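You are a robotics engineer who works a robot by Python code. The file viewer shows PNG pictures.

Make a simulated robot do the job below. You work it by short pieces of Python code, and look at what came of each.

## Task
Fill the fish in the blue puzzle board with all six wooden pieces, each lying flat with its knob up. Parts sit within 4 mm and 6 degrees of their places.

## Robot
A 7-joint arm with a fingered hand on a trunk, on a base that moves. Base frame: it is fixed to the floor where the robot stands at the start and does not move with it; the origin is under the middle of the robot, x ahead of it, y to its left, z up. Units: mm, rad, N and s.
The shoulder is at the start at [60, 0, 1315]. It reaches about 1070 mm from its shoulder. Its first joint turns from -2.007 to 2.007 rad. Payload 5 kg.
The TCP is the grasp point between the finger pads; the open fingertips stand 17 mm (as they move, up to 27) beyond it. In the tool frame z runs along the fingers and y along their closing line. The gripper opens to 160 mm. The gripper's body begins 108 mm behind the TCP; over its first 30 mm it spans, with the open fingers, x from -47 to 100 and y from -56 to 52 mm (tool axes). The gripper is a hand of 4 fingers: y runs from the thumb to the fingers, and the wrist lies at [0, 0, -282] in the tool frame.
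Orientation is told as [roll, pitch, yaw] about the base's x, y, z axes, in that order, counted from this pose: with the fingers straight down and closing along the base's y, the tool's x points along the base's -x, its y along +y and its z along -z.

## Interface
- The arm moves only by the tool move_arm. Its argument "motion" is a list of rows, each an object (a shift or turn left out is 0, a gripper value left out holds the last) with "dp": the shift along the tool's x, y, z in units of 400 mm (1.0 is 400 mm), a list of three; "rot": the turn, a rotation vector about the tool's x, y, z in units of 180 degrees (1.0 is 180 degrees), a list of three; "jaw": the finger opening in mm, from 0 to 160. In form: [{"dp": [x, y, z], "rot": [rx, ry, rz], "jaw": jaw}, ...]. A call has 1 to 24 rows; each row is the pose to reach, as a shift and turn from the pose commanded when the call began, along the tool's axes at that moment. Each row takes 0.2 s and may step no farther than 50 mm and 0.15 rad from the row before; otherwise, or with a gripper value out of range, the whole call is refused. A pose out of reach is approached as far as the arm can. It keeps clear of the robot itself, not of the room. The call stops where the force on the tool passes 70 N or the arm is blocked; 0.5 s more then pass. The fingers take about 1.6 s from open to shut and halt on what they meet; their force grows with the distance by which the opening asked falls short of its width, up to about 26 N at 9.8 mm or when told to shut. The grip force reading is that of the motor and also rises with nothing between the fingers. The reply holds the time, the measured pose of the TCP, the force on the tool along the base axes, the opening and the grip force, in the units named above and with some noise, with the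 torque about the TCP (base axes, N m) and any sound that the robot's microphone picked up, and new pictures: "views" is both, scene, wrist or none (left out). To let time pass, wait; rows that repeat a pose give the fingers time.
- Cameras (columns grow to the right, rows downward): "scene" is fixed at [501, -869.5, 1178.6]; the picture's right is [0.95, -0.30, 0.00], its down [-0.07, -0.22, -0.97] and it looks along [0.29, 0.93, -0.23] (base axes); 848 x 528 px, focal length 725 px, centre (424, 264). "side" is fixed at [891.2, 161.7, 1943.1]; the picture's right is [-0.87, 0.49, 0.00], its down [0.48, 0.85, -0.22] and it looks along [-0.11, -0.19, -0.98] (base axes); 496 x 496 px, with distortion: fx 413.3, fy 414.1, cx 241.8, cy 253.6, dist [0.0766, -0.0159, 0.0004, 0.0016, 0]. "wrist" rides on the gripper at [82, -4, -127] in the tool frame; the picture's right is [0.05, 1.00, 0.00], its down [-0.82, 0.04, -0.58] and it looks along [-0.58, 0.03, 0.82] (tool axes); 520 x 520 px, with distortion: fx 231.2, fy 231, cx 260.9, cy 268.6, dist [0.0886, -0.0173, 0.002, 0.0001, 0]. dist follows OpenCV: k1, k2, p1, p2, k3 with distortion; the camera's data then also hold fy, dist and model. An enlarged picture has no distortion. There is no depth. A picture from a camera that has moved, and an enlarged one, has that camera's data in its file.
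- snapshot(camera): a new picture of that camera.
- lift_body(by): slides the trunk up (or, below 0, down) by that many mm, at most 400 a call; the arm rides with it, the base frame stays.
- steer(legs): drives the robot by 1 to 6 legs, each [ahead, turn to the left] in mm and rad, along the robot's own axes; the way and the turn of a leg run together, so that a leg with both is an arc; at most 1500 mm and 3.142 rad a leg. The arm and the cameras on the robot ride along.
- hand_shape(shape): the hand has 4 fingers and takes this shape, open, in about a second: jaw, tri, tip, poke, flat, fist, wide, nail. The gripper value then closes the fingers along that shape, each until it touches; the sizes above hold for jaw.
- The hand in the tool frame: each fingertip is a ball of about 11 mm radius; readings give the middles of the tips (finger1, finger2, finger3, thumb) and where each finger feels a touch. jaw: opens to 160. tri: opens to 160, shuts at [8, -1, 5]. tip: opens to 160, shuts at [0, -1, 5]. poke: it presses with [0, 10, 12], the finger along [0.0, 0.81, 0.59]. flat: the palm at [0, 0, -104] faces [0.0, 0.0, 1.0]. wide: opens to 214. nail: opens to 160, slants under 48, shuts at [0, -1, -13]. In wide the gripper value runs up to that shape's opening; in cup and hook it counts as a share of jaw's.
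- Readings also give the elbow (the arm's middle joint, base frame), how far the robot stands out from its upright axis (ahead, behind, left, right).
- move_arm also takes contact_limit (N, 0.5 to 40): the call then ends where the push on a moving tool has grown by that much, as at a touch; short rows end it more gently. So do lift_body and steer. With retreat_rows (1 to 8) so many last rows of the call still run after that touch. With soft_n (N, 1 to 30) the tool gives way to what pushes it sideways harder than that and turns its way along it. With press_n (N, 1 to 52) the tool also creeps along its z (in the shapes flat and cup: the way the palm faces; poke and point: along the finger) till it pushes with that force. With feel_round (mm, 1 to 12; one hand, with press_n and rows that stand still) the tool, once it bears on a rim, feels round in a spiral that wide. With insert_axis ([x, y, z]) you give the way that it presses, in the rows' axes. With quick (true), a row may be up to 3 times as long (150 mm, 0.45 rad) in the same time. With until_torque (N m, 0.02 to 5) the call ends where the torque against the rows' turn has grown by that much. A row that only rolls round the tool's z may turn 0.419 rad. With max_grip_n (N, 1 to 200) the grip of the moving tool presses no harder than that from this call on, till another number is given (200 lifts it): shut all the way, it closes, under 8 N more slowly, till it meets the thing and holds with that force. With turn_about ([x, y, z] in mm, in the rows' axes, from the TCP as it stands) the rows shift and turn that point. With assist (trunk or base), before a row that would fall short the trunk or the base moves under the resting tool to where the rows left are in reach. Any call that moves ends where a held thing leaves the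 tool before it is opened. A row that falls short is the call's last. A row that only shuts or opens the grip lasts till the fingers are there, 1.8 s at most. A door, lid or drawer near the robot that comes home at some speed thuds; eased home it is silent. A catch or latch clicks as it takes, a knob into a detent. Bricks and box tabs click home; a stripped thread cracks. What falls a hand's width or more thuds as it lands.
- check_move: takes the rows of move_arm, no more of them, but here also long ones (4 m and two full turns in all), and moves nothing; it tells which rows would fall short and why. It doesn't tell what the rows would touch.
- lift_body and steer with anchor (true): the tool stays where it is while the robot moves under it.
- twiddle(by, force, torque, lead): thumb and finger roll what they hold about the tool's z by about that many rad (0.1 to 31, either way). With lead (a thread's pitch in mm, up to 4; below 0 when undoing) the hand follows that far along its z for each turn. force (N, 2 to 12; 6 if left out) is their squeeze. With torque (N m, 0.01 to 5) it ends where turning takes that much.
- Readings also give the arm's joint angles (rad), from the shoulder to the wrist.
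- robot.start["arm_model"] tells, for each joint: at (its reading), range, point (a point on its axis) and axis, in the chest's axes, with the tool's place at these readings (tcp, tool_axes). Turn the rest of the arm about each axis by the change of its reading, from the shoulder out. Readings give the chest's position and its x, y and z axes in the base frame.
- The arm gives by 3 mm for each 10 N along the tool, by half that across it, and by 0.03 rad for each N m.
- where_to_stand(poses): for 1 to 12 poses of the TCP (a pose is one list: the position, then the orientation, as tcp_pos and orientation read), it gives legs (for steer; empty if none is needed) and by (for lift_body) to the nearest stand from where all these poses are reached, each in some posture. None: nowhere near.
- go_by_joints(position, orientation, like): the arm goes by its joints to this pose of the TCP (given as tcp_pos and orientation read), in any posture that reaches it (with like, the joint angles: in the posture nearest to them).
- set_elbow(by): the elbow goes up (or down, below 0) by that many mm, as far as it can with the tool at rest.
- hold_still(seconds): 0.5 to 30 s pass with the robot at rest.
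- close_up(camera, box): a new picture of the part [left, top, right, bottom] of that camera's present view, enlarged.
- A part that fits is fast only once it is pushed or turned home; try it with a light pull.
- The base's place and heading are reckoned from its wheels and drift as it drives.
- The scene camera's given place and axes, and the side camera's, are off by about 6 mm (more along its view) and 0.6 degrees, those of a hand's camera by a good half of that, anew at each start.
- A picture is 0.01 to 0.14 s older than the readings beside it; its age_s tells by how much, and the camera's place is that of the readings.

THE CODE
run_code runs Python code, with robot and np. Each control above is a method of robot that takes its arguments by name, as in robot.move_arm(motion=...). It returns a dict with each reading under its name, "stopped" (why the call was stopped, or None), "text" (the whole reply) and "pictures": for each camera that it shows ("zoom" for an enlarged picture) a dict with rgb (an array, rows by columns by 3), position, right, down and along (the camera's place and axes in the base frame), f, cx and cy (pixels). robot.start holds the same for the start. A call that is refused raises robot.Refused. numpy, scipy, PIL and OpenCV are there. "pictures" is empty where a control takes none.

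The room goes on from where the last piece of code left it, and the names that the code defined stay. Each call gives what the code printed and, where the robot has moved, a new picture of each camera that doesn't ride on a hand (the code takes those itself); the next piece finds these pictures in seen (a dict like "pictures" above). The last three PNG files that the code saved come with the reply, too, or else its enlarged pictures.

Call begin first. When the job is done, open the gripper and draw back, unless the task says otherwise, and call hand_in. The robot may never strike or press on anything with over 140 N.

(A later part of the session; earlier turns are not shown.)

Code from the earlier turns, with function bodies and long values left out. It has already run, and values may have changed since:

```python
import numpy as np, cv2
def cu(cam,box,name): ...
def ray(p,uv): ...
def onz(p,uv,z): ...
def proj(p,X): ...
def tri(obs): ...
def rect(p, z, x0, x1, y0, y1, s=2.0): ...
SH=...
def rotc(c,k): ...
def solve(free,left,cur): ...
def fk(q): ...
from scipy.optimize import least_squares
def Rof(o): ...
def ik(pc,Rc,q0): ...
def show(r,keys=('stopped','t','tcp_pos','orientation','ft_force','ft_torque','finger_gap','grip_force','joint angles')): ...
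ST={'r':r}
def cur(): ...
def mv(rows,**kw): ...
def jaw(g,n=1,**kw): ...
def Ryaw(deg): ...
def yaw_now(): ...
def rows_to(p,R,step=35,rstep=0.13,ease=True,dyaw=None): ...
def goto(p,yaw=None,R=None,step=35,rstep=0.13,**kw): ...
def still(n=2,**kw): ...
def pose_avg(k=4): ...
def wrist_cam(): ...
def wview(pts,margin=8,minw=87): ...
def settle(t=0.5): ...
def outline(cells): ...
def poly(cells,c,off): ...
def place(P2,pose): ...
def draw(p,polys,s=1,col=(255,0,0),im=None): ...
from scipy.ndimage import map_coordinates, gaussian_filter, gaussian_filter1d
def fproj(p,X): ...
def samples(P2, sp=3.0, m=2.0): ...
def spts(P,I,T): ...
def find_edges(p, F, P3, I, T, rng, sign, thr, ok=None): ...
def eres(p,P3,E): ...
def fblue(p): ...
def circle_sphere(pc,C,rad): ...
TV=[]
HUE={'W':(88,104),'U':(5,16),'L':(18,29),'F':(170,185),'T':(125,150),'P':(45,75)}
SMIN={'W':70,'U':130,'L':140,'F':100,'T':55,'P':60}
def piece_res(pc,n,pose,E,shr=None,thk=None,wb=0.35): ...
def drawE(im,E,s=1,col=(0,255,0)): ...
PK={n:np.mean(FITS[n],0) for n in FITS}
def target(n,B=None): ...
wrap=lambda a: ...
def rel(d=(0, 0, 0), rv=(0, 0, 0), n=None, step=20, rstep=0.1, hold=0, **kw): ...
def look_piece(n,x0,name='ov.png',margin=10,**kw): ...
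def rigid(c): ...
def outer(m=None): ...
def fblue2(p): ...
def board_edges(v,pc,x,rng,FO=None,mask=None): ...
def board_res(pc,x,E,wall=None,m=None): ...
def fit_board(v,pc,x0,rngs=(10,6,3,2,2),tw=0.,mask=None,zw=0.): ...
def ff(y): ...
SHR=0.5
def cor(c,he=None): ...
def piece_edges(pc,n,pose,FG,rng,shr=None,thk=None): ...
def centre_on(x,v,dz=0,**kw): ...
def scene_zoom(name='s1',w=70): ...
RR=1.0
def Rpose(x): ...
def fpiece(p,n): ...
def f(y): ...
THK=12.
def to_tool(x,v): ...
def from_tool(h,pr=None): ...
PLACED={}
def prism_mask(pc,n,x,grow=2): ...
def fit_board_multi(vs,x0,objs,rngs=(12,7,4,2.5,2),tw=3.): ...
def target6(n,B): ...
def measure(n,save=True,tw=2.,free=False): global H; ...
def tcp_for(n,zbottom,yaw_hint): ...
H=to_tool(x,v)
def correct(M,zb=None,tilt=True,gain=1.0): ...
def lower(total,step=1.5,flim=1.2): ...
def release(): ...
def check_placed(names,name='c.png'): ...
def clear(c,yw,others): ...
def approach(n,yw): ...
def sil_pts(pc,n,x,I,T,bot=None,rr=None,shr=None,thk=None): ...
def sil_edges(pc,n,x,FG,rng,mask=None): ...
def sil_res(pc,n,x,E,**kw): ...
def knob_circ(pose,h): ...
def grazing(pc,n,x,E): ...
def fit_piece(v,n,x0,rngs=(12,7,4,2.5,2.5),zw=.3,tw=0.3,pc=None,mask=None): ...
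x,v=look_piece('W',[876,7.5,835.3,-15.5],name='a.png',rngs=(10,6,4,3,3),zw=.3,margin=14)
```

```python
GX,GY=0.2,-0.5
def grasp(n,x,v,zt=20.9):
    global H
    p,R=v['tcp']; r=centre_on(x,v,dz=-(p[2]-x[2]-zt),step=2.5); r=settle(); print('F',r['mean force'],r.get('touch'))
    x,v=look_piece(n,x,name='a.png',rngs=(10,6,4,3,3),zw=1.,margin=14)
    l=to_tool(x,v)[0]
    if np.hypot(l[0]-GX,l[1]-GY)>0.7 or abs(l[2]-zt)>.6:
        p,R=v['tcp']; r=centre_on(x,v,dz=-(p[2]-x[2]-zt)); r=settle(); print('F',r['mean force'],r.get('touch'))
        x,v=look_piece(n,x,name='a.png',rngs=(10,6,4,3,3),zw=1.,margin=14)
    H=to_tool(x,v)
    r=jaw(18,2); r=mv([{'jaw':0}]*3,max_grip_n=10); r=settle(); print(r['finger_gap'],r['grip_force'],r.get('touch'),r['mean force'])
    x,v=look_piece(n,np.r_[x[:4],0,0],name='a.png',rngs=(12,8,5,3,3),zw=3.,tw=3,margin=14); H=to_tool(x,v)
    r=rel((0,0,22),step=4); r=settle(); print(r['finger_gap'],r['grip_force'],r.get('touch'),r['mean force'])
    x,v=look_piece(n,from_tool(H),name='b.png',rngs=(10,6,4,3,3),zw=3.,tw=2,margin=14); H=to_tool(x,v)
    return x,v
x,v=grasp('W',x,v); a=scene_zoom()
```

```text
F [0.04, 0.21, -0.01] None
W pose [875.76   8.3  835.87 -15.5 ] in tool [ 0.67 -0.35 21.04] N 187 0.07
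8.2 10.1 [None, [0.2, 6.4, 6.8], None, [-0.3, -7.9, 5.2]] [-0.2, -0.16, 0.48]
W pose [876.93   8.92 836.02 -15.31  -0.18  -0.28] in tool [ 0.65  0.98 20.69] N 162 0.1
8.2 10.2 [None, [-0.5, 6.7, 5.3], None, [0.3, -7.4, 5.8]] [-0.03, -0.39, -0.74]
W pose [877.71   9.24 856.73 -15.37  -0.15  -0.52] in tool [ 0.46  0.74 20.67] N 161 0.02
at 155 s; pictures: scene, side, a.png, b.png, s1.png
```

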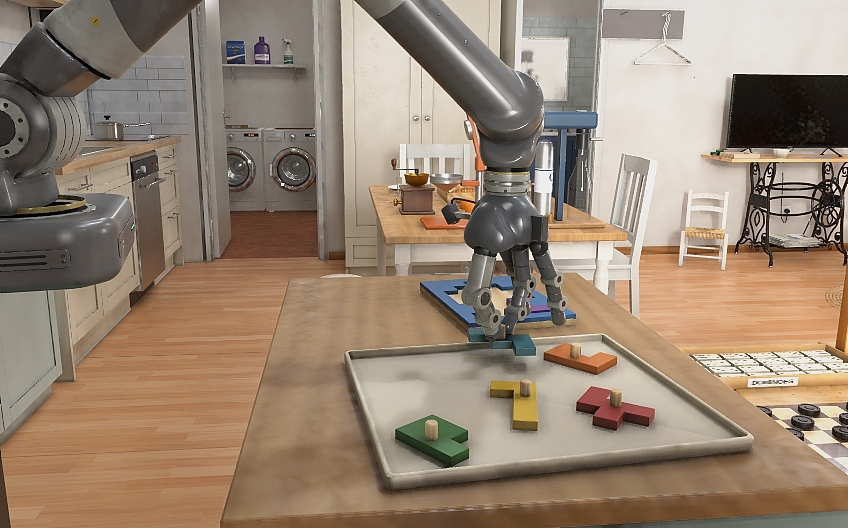

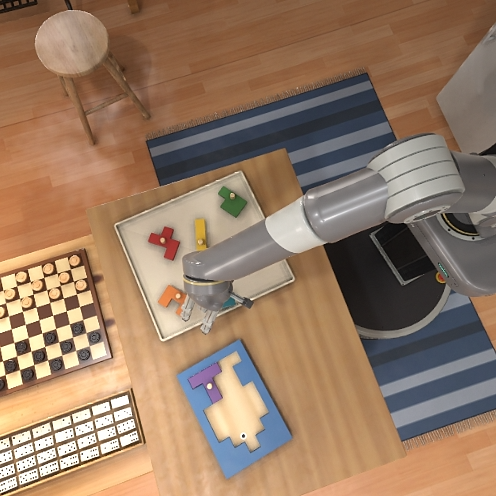

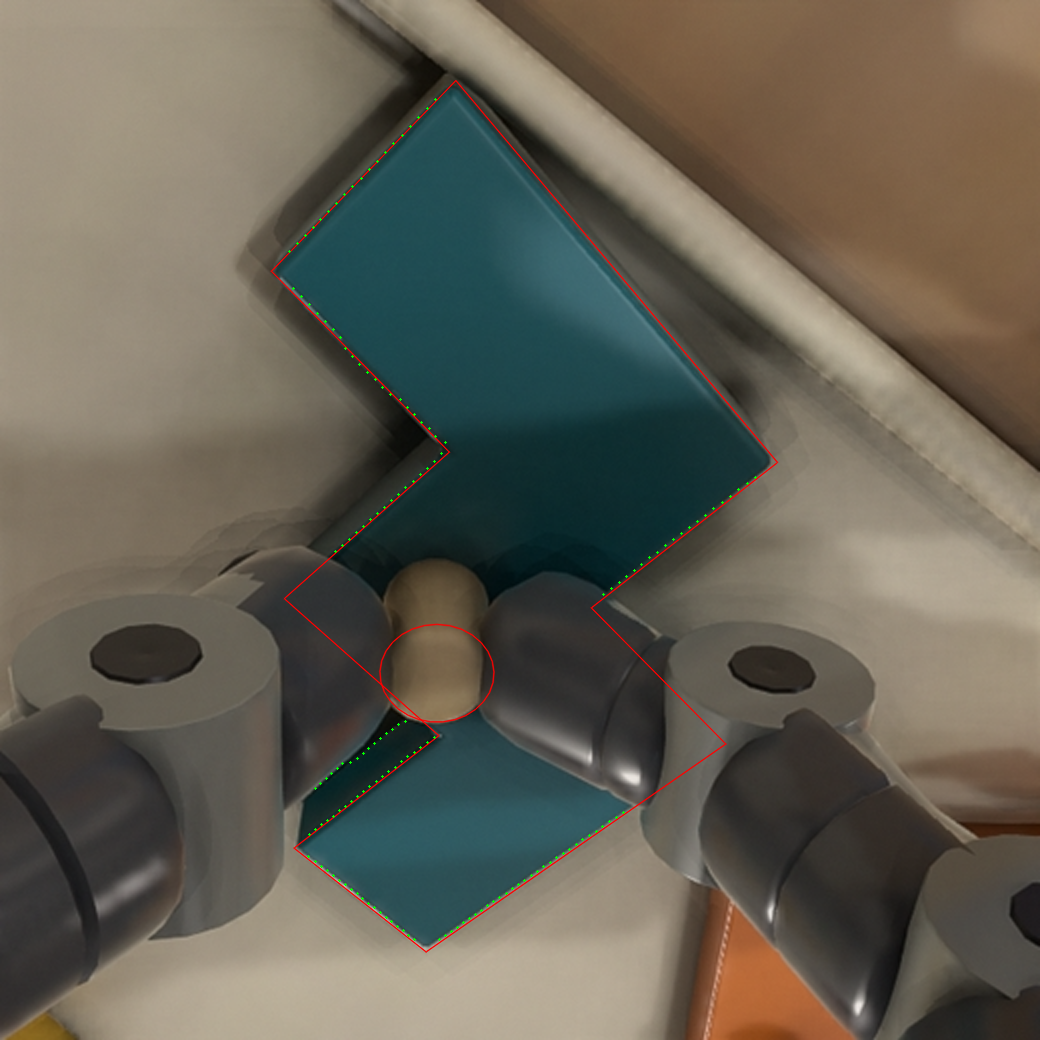

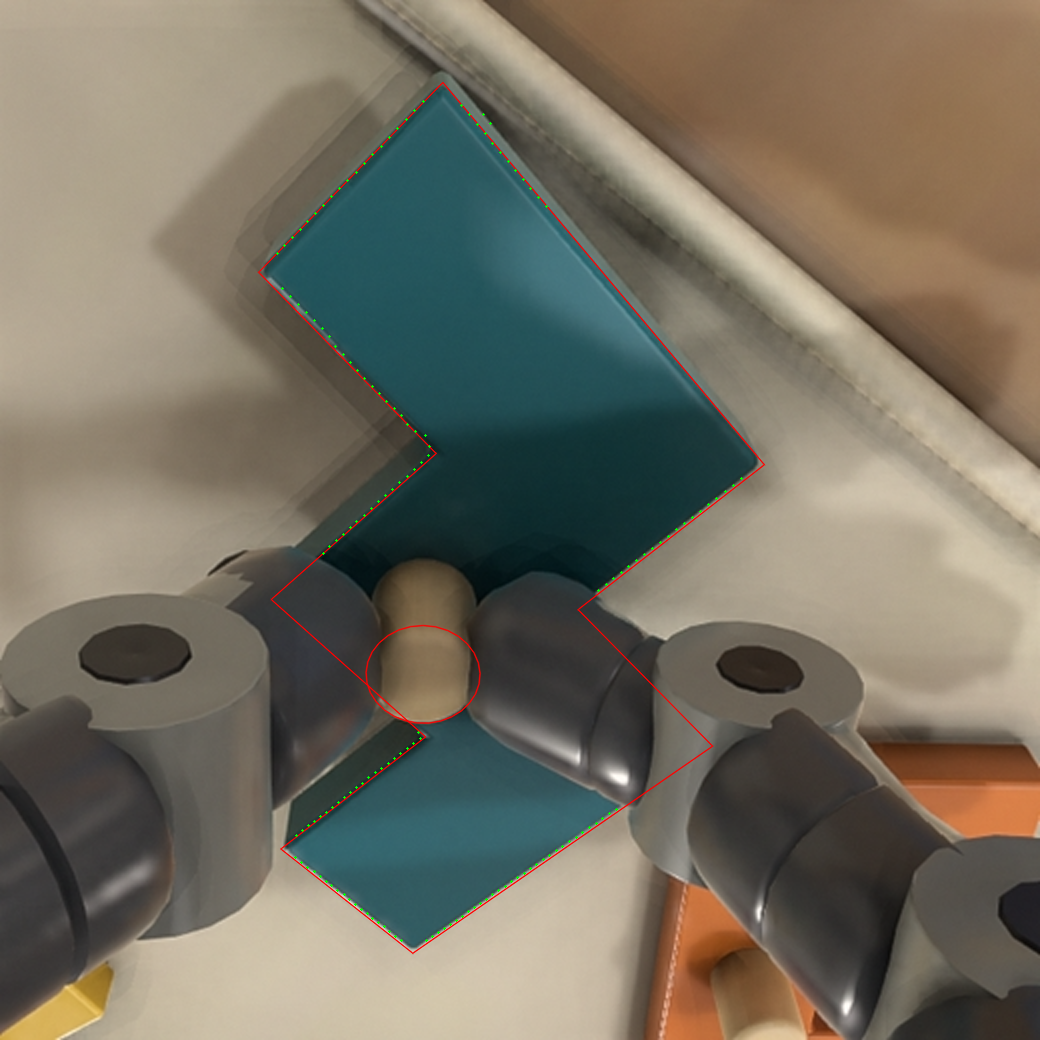

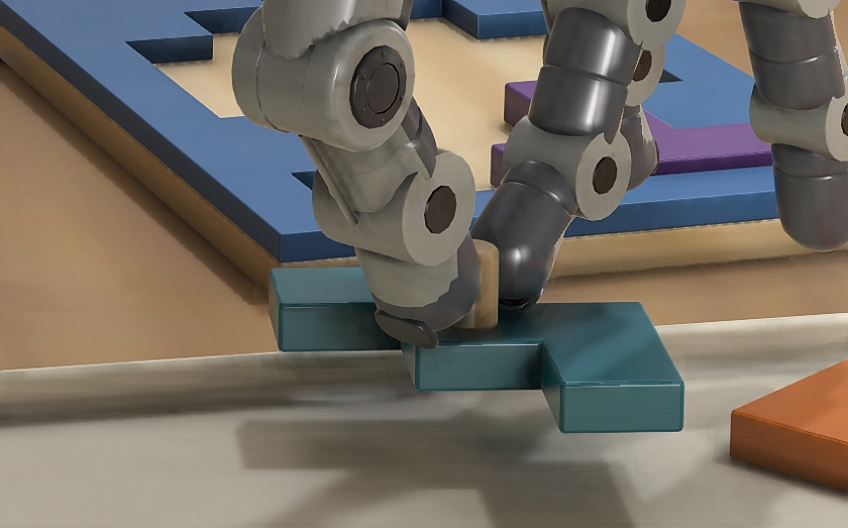

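```python
def carry(n,hint):
    pt,yw=tcp_for(n,16,hint); print(pt,yw)
    p,R=cur(); r=rel((0,0,914-p[2]),step=10)
    r=goto((pt[0],pt[1],914),yw,step=20,rstep=.1); r=settle()
    if r['stopped'] or r['grip_force']<5: print('PROBLEM',r['text']); return None
    r=goto(pt,yw,step=8); r=settle(); show(r)
    M=measure(n,save=False)
    if np.abs(M['e'][:2]).max()>5 or M['N']<30: print('CHECK'); return measure(n)
    r=correct(M,7.5); M=measure(n,save=False)
    r=correct(M,5.8,tilt=False,gain=.8); M=measure(n); print(r['mean force'])
    return M
M=carry('W',-135)
```

```text
[944.30820888 204.97656932 885.72845698] -135.98475976599386
{'stopped': None, 't': 161.2, 'tcp_pos': [943.5, 205.0, 886.3], 'orientation': [-0.002, 0.002, -2.379], 'ft_force': [-0.2, -0.5, 0.0], 'ft_torque': [-0.02, 0.01, 0.0], 'finger_gap': 8.2, 'grip_force': 10.1, 'joint angles': [-0.309, 0.862, -0.323, 1.372, -0.002, 1.121, 0.414]}
W err xy [-1.21  0.11] bottom over rim 15.81 rot [-0.51  0.53 -0.12] | in tool [ 0.3   0.59 21.28] dR [ 0.43 -0.11 -0.1 ] N 136 0.12 | board [973.21 176.6  837.22  -0.27   0.    -0.02] N 270 0.12
W err xy [-0.27 -0.41] bottom over rim 7.45 rot [ 0.04  0.4  -0.11] | in tool [ 0.33  0.6  21.25] dR [ 0.41 -0.03 -0.11] N 134 0.10 | board [972.33 177.6  837.35  -0.2    0.07   0.03] N 257 0.10
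W err xy [-0.38 -0.31] bottom over rim 5.32 rot [-0.01  0.36  0.36] | in tool [ 0.34  0.61 21.28] dR [ 0.43 -0.06 -0.11] N 134 0.14 | board [974.63 176.2  837.88  -0.16   0.06  -0.03] N 305 0.16
[0.23, -0.51, -0.38]
at 164 s; pictures: scene, side, m1.png, m2.png
```

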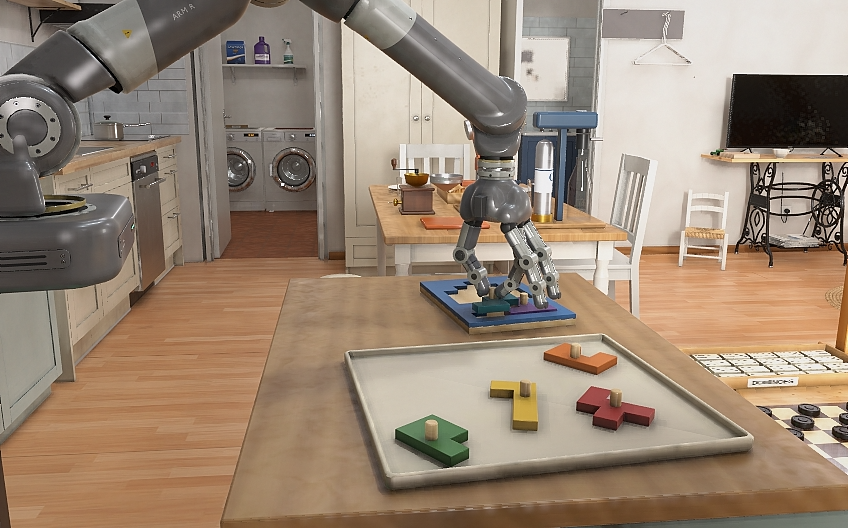

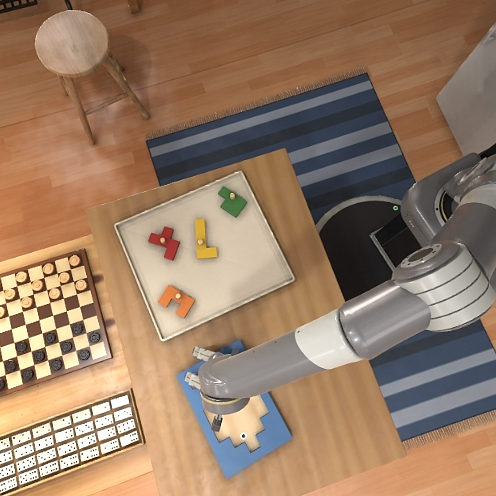

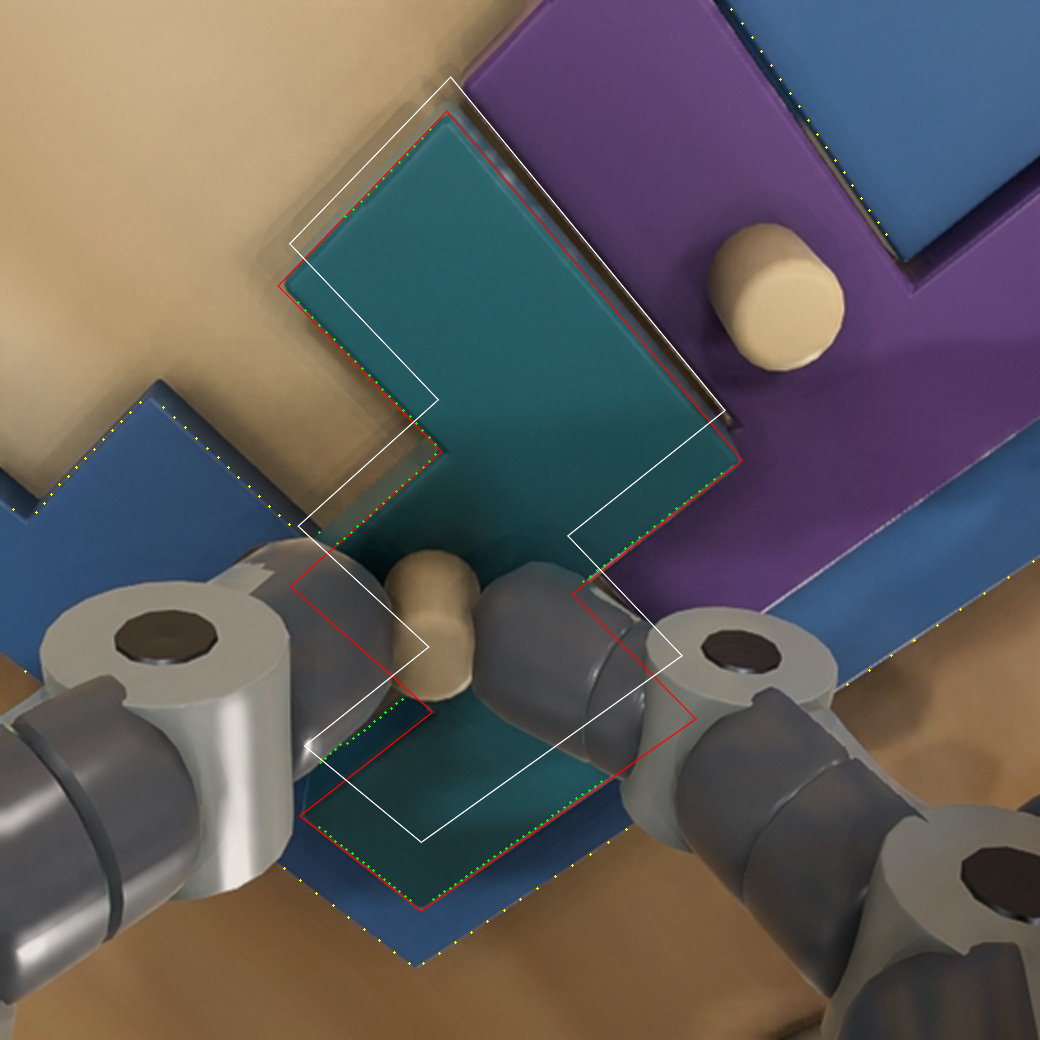

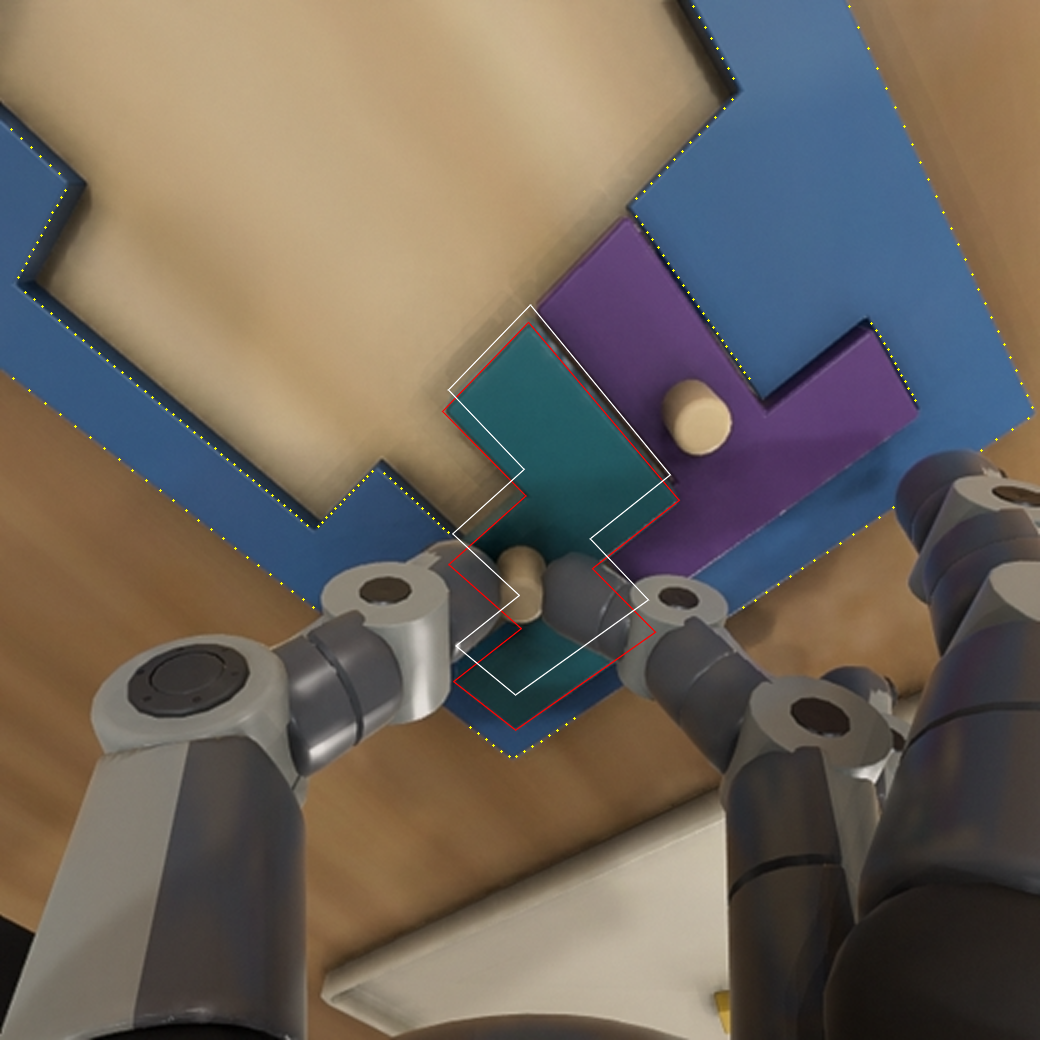

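```python
def insert(n,M,bias=(0,0)):
    def corr(M,g=.7):
        M=dict(M); M['e']=M['e']-np.r_[bias,0]; M['er']=M['er']*.6
        return correct(M,None,tilt=False,gain=g)
    for zb in (1.3,-3.,-10.):
        if np.abs(M['e'][:2]-bias).max()>.3 or abs(M['er'][2])>.3:
            corr(M); M=measure(n,save=False)
        s=lower(M['e'][2]-THK-zb,1.5 if zb>-5 else 1.0)
        M=measure(n,save=True)
        if np.linalg.norm(ST['r']['mean force'])>1.2 or np.abs(M['er'][:2]).max()>2: break
    return M
M=insert('W',M); a=scene_zoom()
```

```text
W err xy [0.18 0.78] bottom over rim 5.22 rot [ 0.01  0.38 -0.1 ] | in tool [ 0.35  0.6  21.24] dR [ 0.42 -0.02 -0.12] N 132 0.13 | board [973.1  176.85 836.14  -0.09  -0.1    0.09] N 276 0.12
down 1.5 z 873.3 F [-0.46  0.24 -0.44] gap 8.2
down 3.0 z 873.6 F [ 0.28 -0.09 -0.18] gap 8.2
down 3.9 z 873.6 F [-0.41  0.21 -0.5 ] gap 8.2
W err xy [0.18 0.95] bottom over rim 2.52 rot [ 0.01  0.36 -0.14] | in tool [ 0.33  0.6  21.27] dR [ 0.41 -0.01 -0.12] N 135 0.09 | board [974.71 177.49 837.8   -0.05  -0.09   0.1 ] N 310 0.13
W err xy [0.19 0.1 ] bottom over rim 2.41 rot [ 0.02  0.36 -0.12] | in tool [ 0.35  0.61 21.25] dR [ 0.4 -0.  -0.1] N 133 0.10 | board [973.01 177.83 836.66  -0.09  -0.11   0.09] N 266 0.11
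down 1.5 z 871.6 F [ 0.24 -0.14 -0.39] gap 8.2
down 3.0 z 869.1 F [-0.09 -0.04 -0.26] gap 8.2
down 4.5 z 868.3 F [-0.04  0.15 -0.09] gap 8.2
down 5.4 z 866.9 F [-0.1   0.03 -0.38] gap 8.2
W err xy [ 0.11 -0.13] bottom over rim -3.86 rot [ 0.01  0.28 -0.09] | in tool [ 0.39  0.63 21.24] dR [ 0.34  0.06 -0.13] N 133 0.19 | board [973.35 177.08 837.54  -0.09  -0.1    0.08] N 254 0.11
down 1.0 z 866.9 F [-0.49 -0.1  -0.51] gap 8.2
down 2.0 z 865.1 F [-0.09  0.09 -0.46] gap 8.2
down 3.0 z 864.3 F [-0.2  -0.07 -0.73] gap 8.2
down 4.0 z 863.0 F [ 0.29 -0.27 -0.57] gap 8.2
down 5.0 z 862.3 F [-0.22  0.3   1.08] gap 8.0
down 6.0 z 862.6 F [ 0.21 -0.45  2.27] gap 8.1
W err xy [0.29 0.22] bottom over rim -8.38 rot [ 0.16 -0.16 -0.1 ] | in tool [ 0.47  0.62 21.03] dR [ 0.13  0.49 -0.12] N 125 0.07 | board [973.7  176.71 837.93  -0.1   -0.07   0.1 ] N 267 0.10
at 178 s; pictures: scene, side, m1.png, m2.png, s1.png
```

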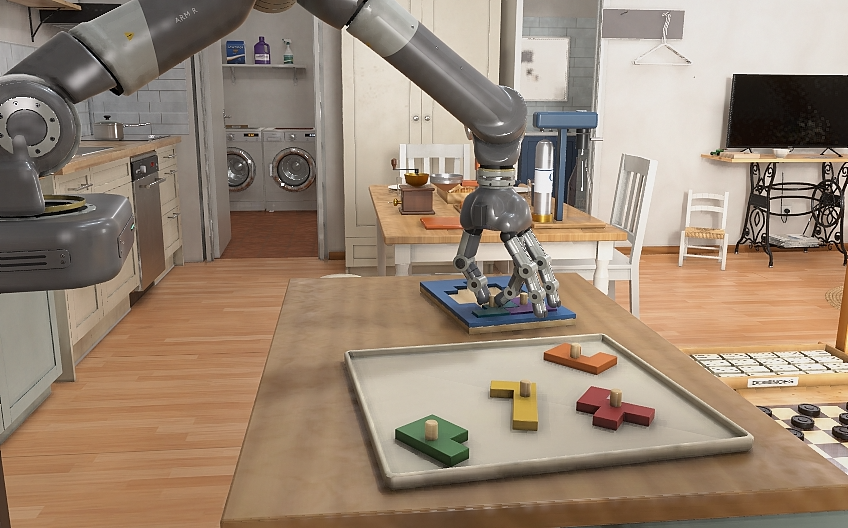

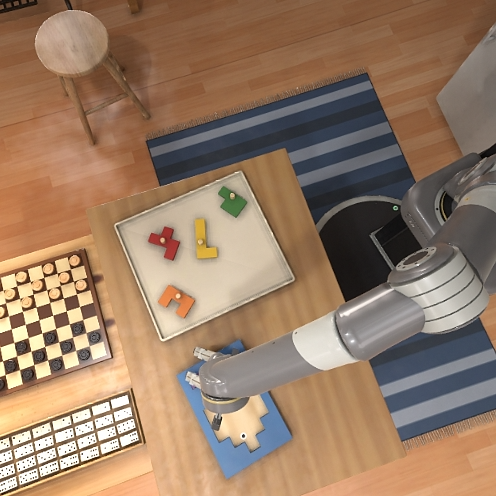

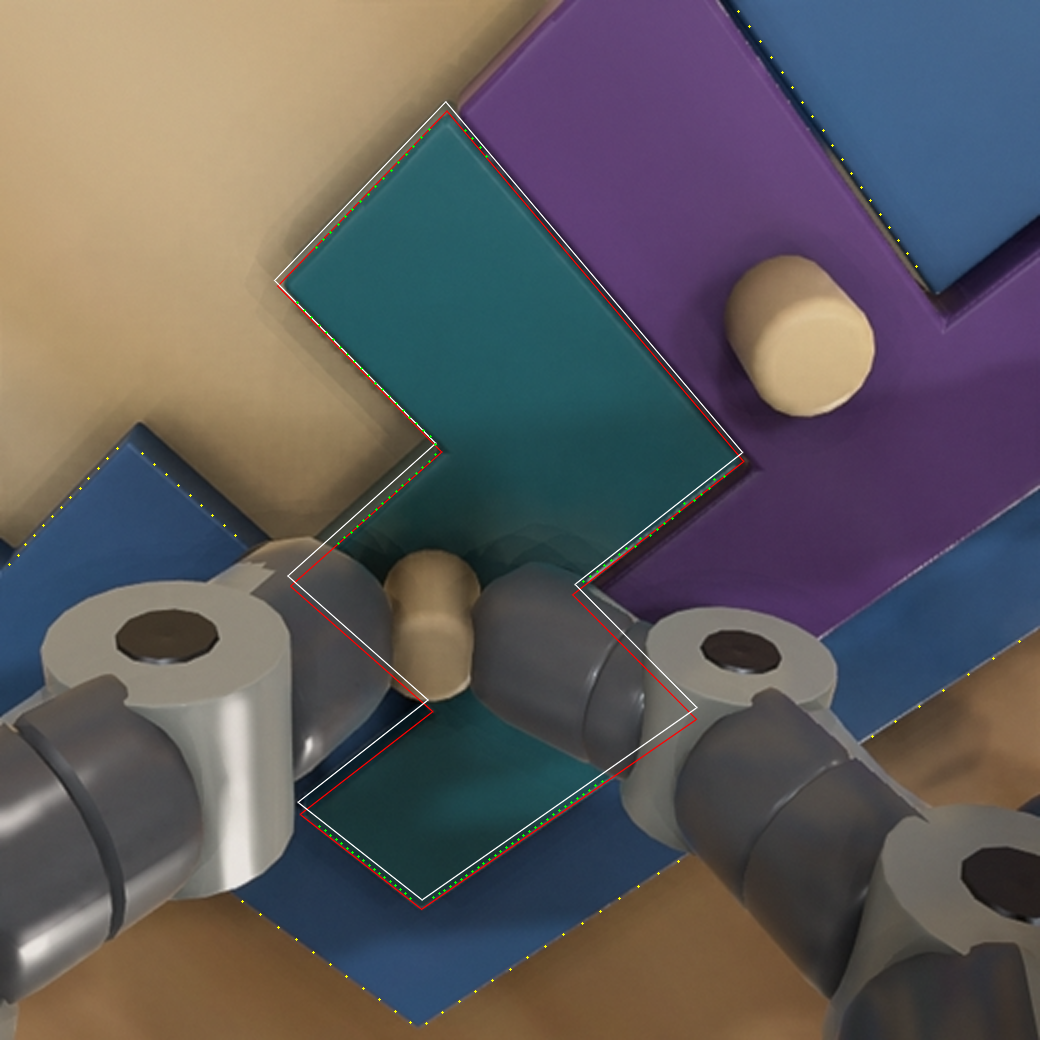

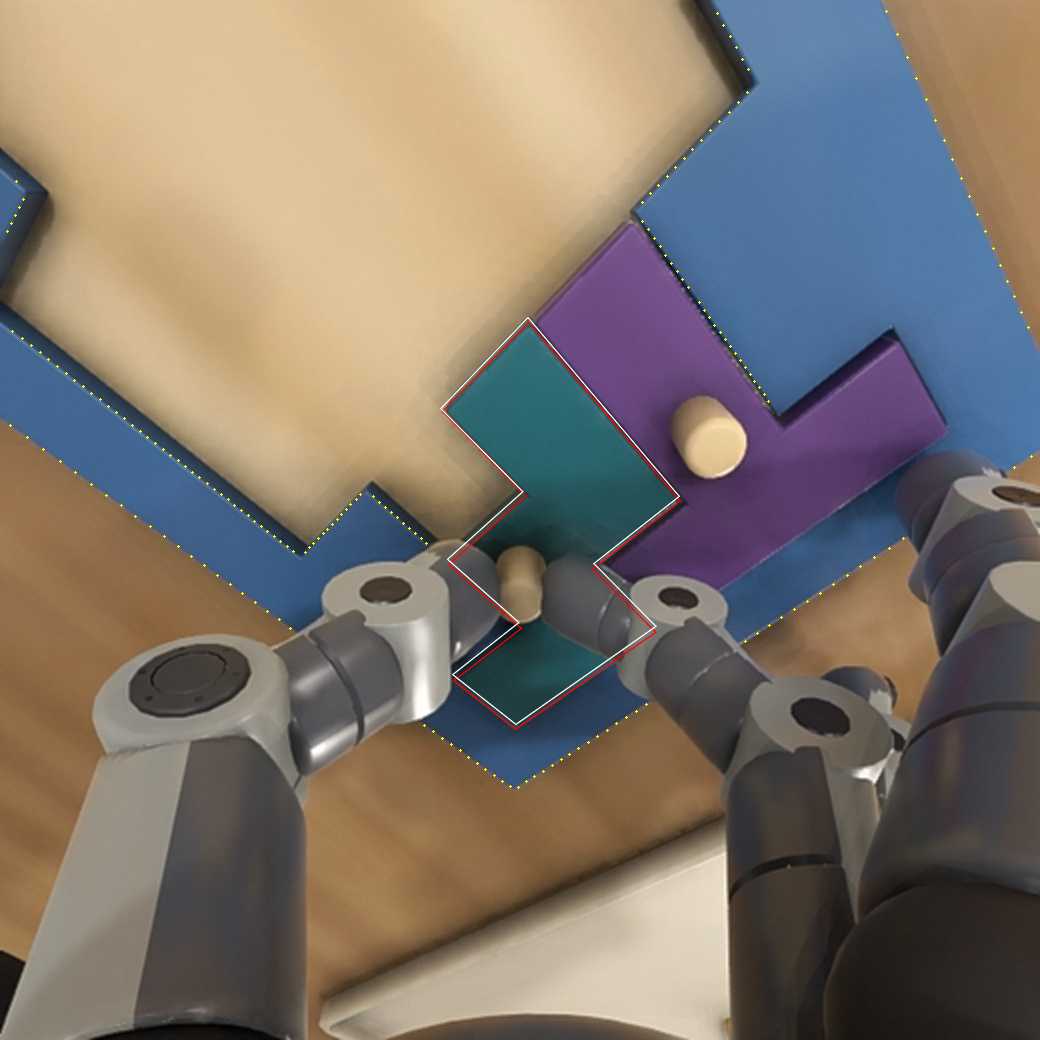

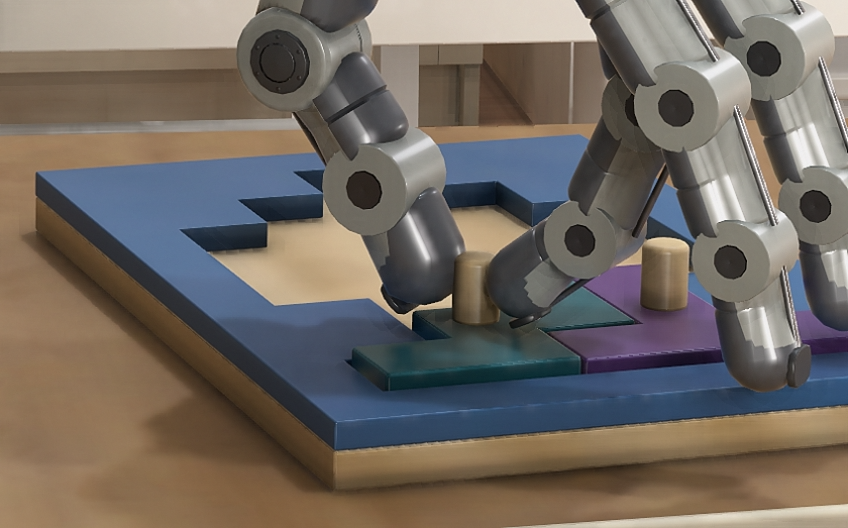

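```python
r=rel((0,0,0.6)); r=release(); r=jaw(90,2); r=settle(); B=check_placed('TW')
PLACED['W']=target('W')+[0,0,4,0]
PK['L']=np.array([848.5,-134.2,835.3,-24.6]);PK['F']=np.array([936,-188.5,835.3,42.9]);PK['U']=np.array([967.7,-33.8,835.3,30.5]);PK['P']=np.array([709.6,-208.6,835.3,26.05])
x,v=approach('L',-69); a=scene_zoom()
```

```text
opened 14.0 0.1 [-0.6, -1.0, 0.1] [[30.4, 95.8, 4.3], [0.1, 18.0, 6.5], [-29.9, 96.6, 3.5], [-1.0, -20.4, 5.8]]
board [973.47 177.38 835.41  -0.09  -0.05   0.2 ] 407 0.12
T off [-0.2  -0.07  4.25] rot [-0.11 -0.03 -0.2 ] 213 0.24
W off [0.45 0.87 3.96] rot [-0.19  0.1  -0.08] 162 0.22
L pose [ 847.86 -135.31  835.24  -24.6 ] in tool [-0.13 -0.15 79.96] N 183 0.11
L pose [ 849.53 -133.29  834.61  -24.6 ] in tool [ 1.14  0.55 42.39] N 189 0.22
L pose [ 848.95 -134.19  834.7   -24.6 ] in tool [-0.01 -1.42 25.69] N 166 0.23
{'stopped': None, 't': 194.3, 'tcp_pos': [850.2, -133.7, 860.4], 'orientation': [0.003, 0.0, -1.207], 'ft_force': [0.0, -0.2, 0.4], 'ft_torque': [-0.02, 0.0, 0.03], 'finger_gap': 30.3, 'grip_force': 0.1, 'joint angles': [0.414, 0.801, -0.056, 1.522, -0.195, 0.956, -1.115]}
at 194 s; pictures: scene, side, c.png, a.png, s1.png
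```

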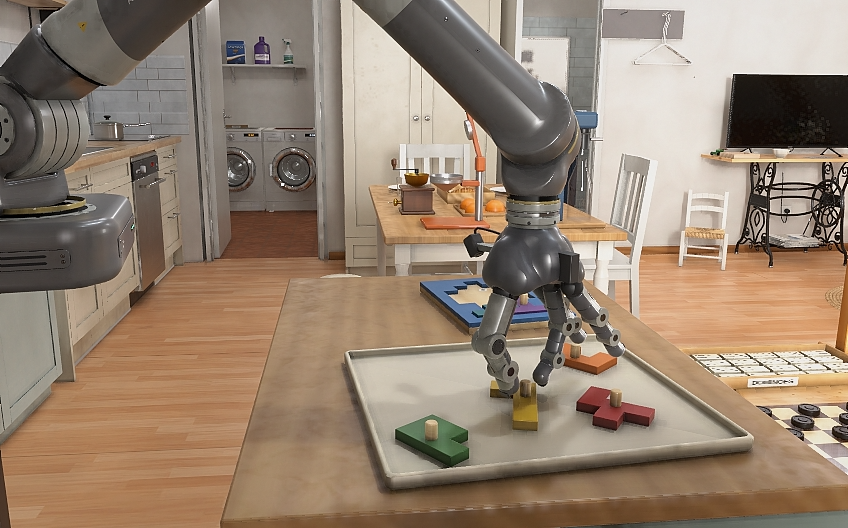

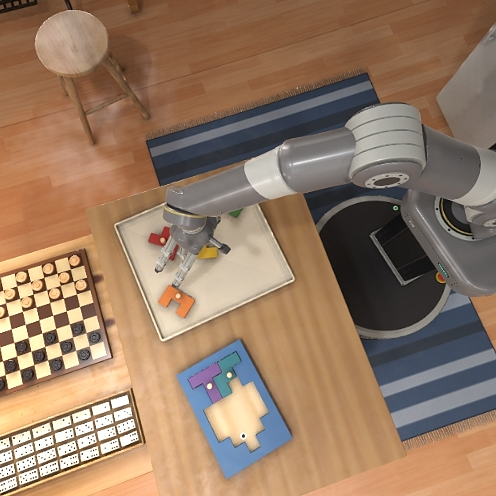

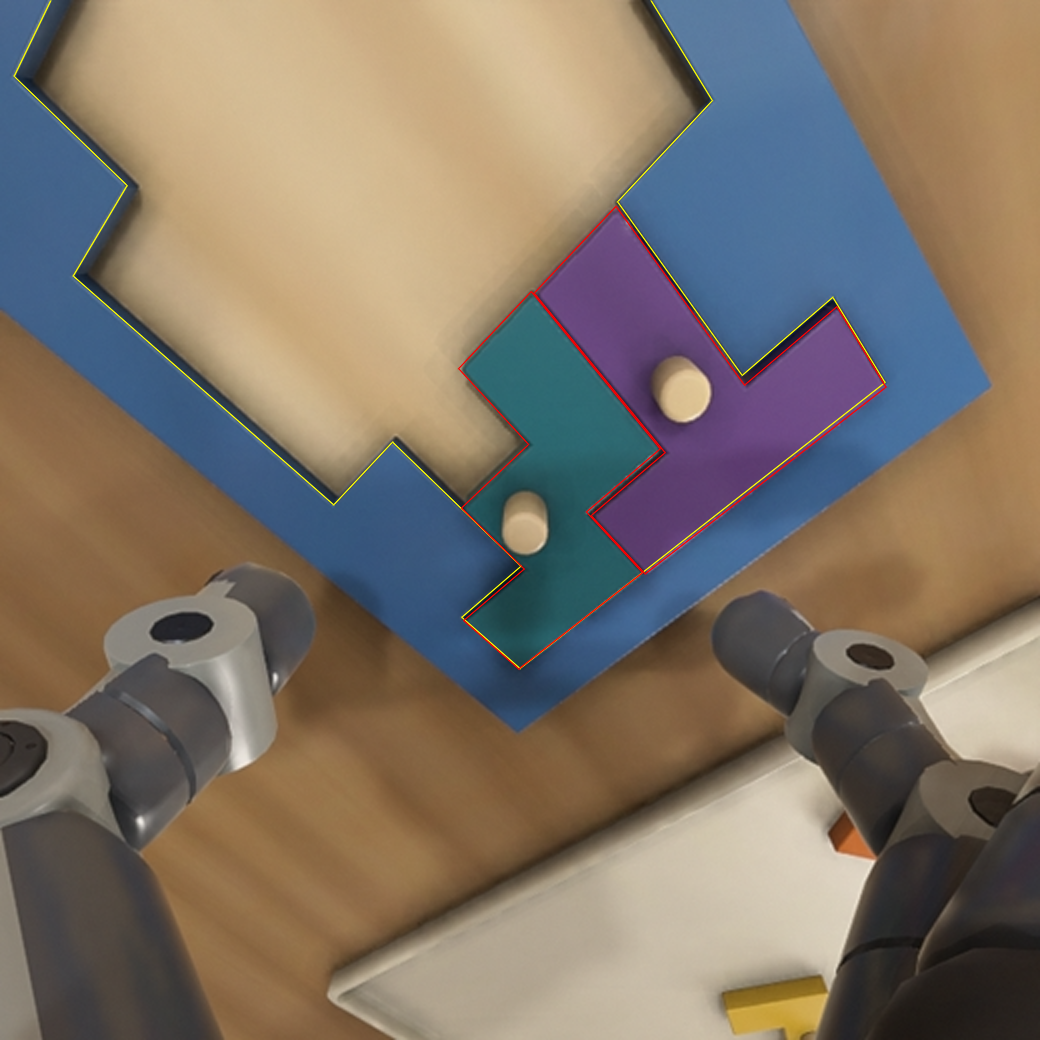

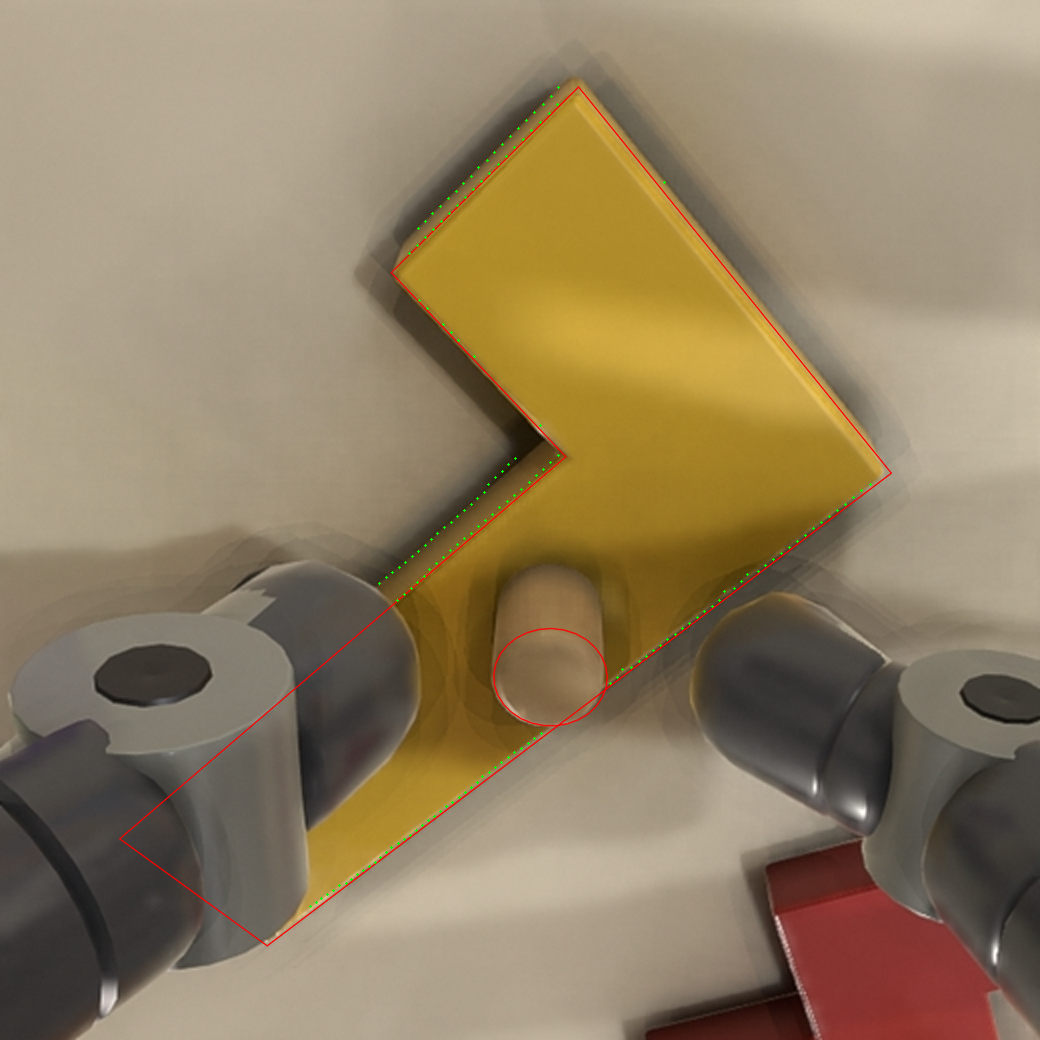

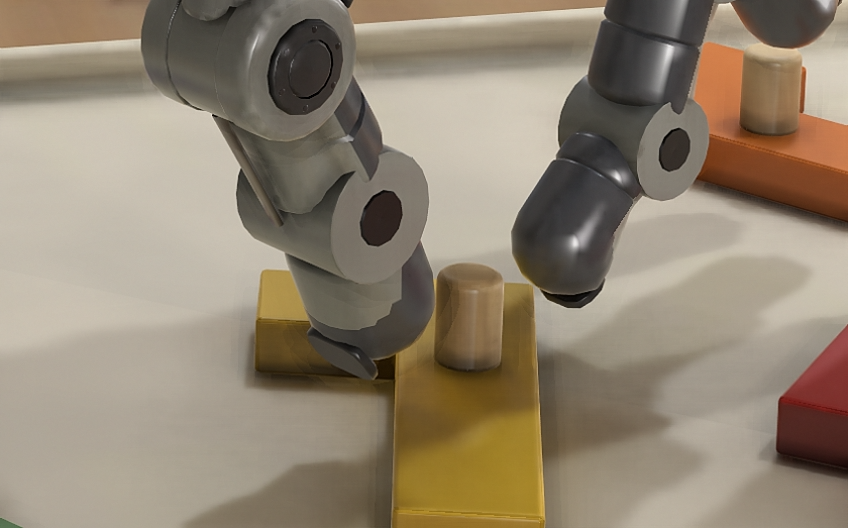

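```python
x,v=grasp('L',x,v); a=scene_zoom()
```

```text
F [-0.3, 0.13, -0.28] None
L pose [ 848.52 -134.64  834.8   -24.7 ] in tool [ 0.45 -0.51 20.9 ] N 172 0.39
9.4 9.8 [None, [0.5, 7.3, 6.1], None, [-0.9, -8.1, 6.6]] [0.22, 0.04, 0.11]
L pose [ 848.9  -134.72  834.85  -24.77   -0.     -0.17] in tool [ 0.14 -0.22 20.85] N 115 0.15
9.4 10.1 [None, [-0.3, 6.6, 6.4], None, [-0.7, -6.3, 5.1]] [-0.26, -0.18, -0.45]
L pose [ 848.29 -133.68  856.46  -24.58    0.1    -0.51] in tool [ 0.67  0.18 20.64] N 131 0.16
at 201 s; pictures: scene, side, a.png, b.png, s1.png
```

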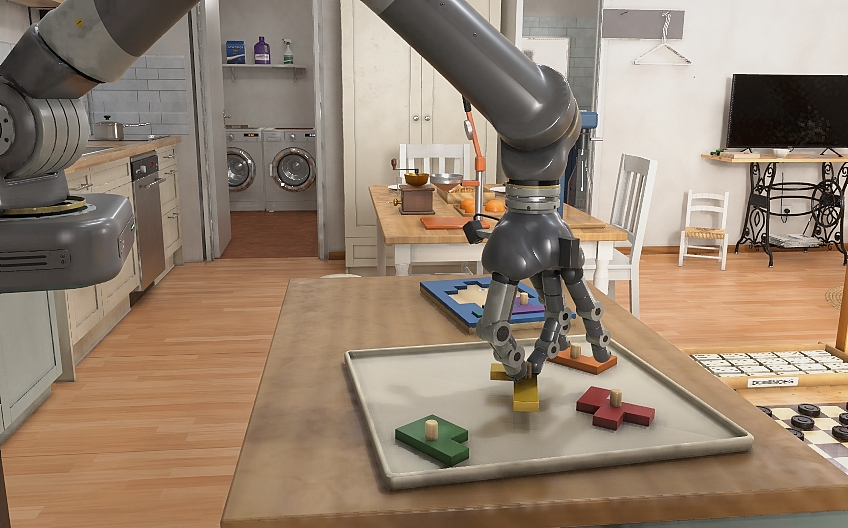

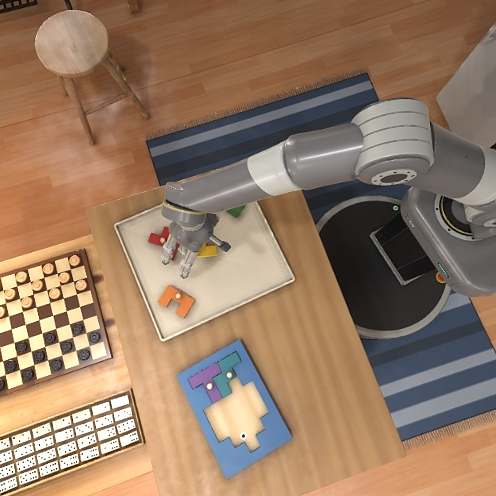

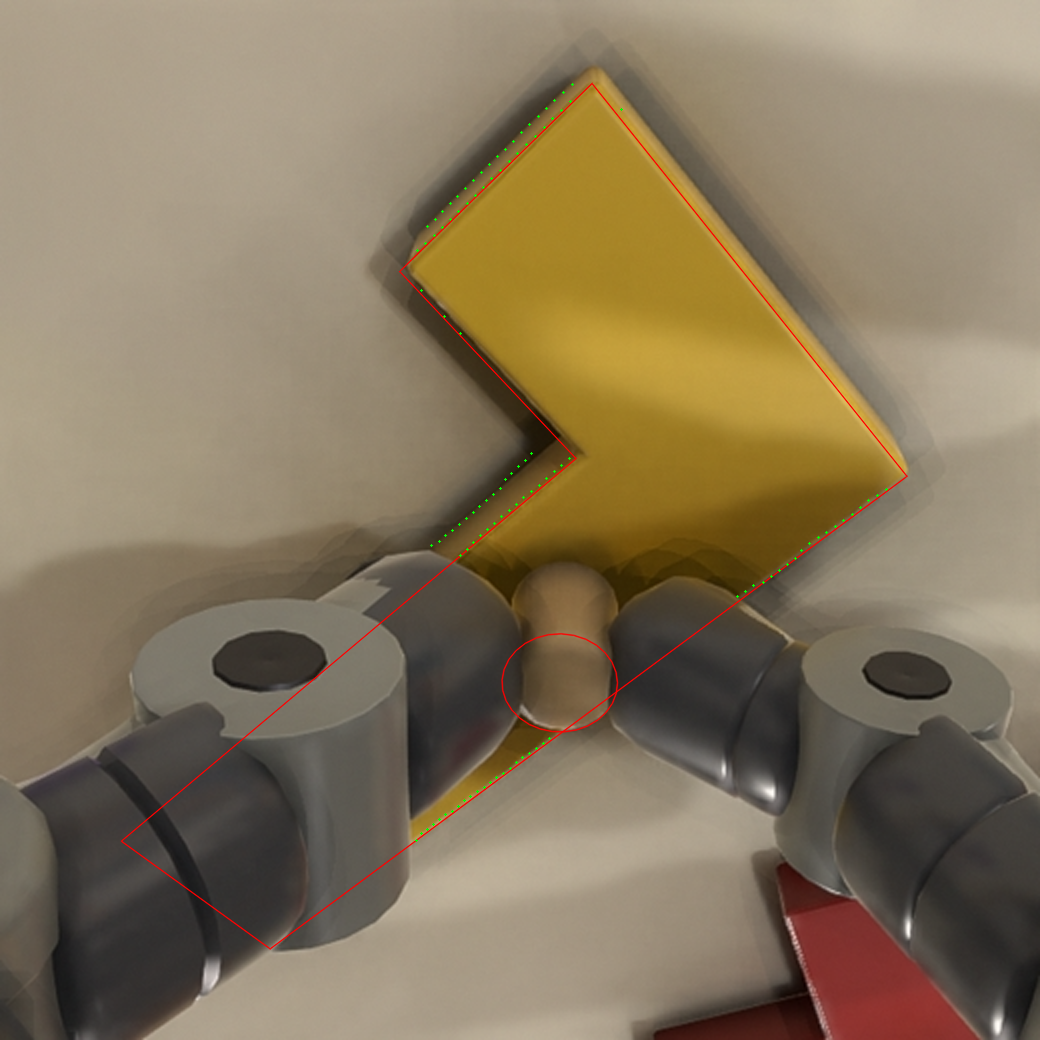

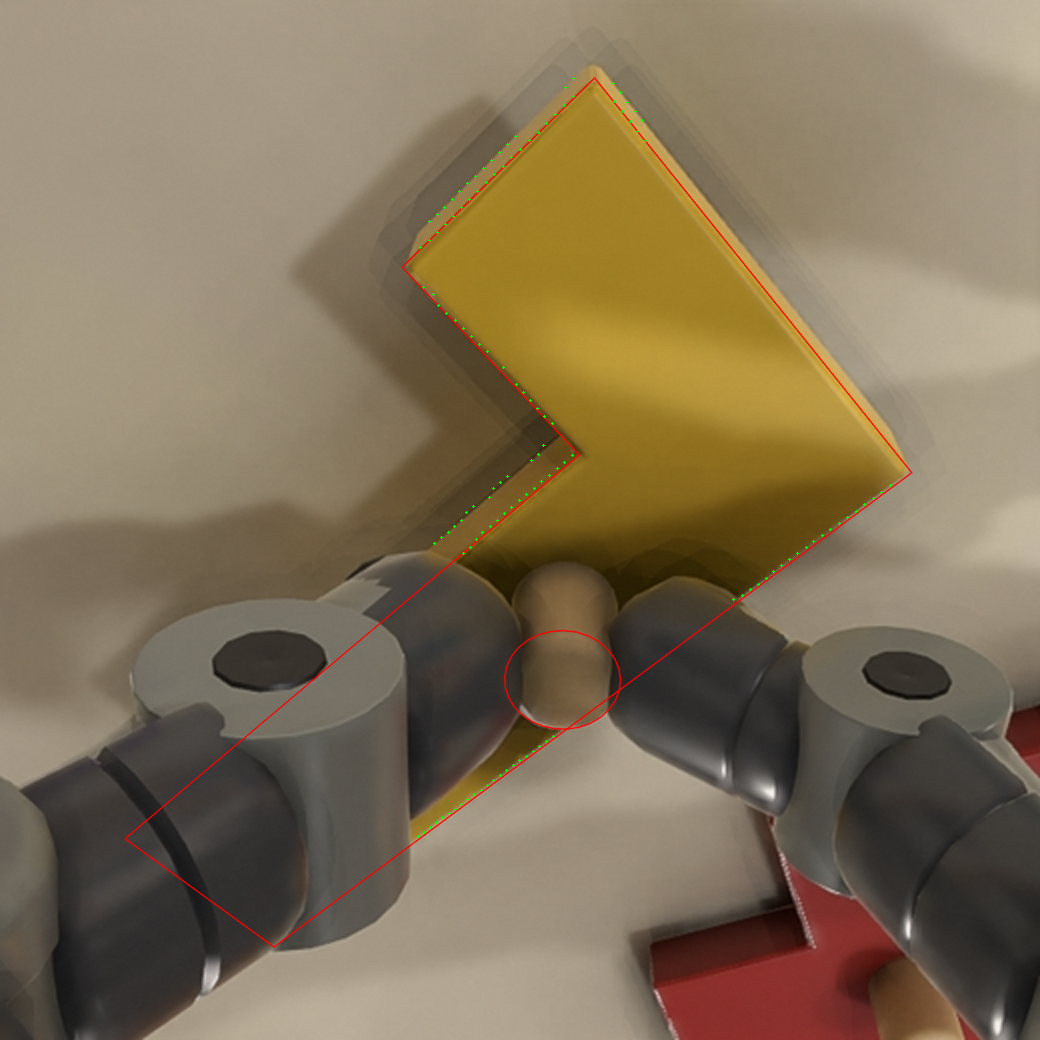

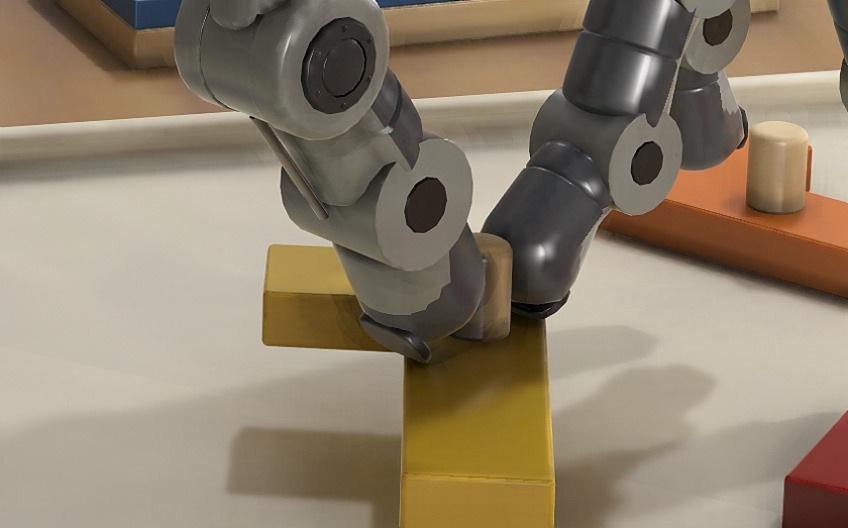

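```python
SMIN['L']=92; HUE['L']=(16,29)
x,v=look_piece('L',from_tool(H),name='b.png',rngs=(8,5,4,3,3,3),zw=3.,tw=2,margin=14)
```

```text
L pose [ 848.22 -133.63  856.6   -24.53    0.16   -0.69] in tool [ 0.75  0.14 20.5 ] N 129 0.04
at 201 s; pictures: b.png
```

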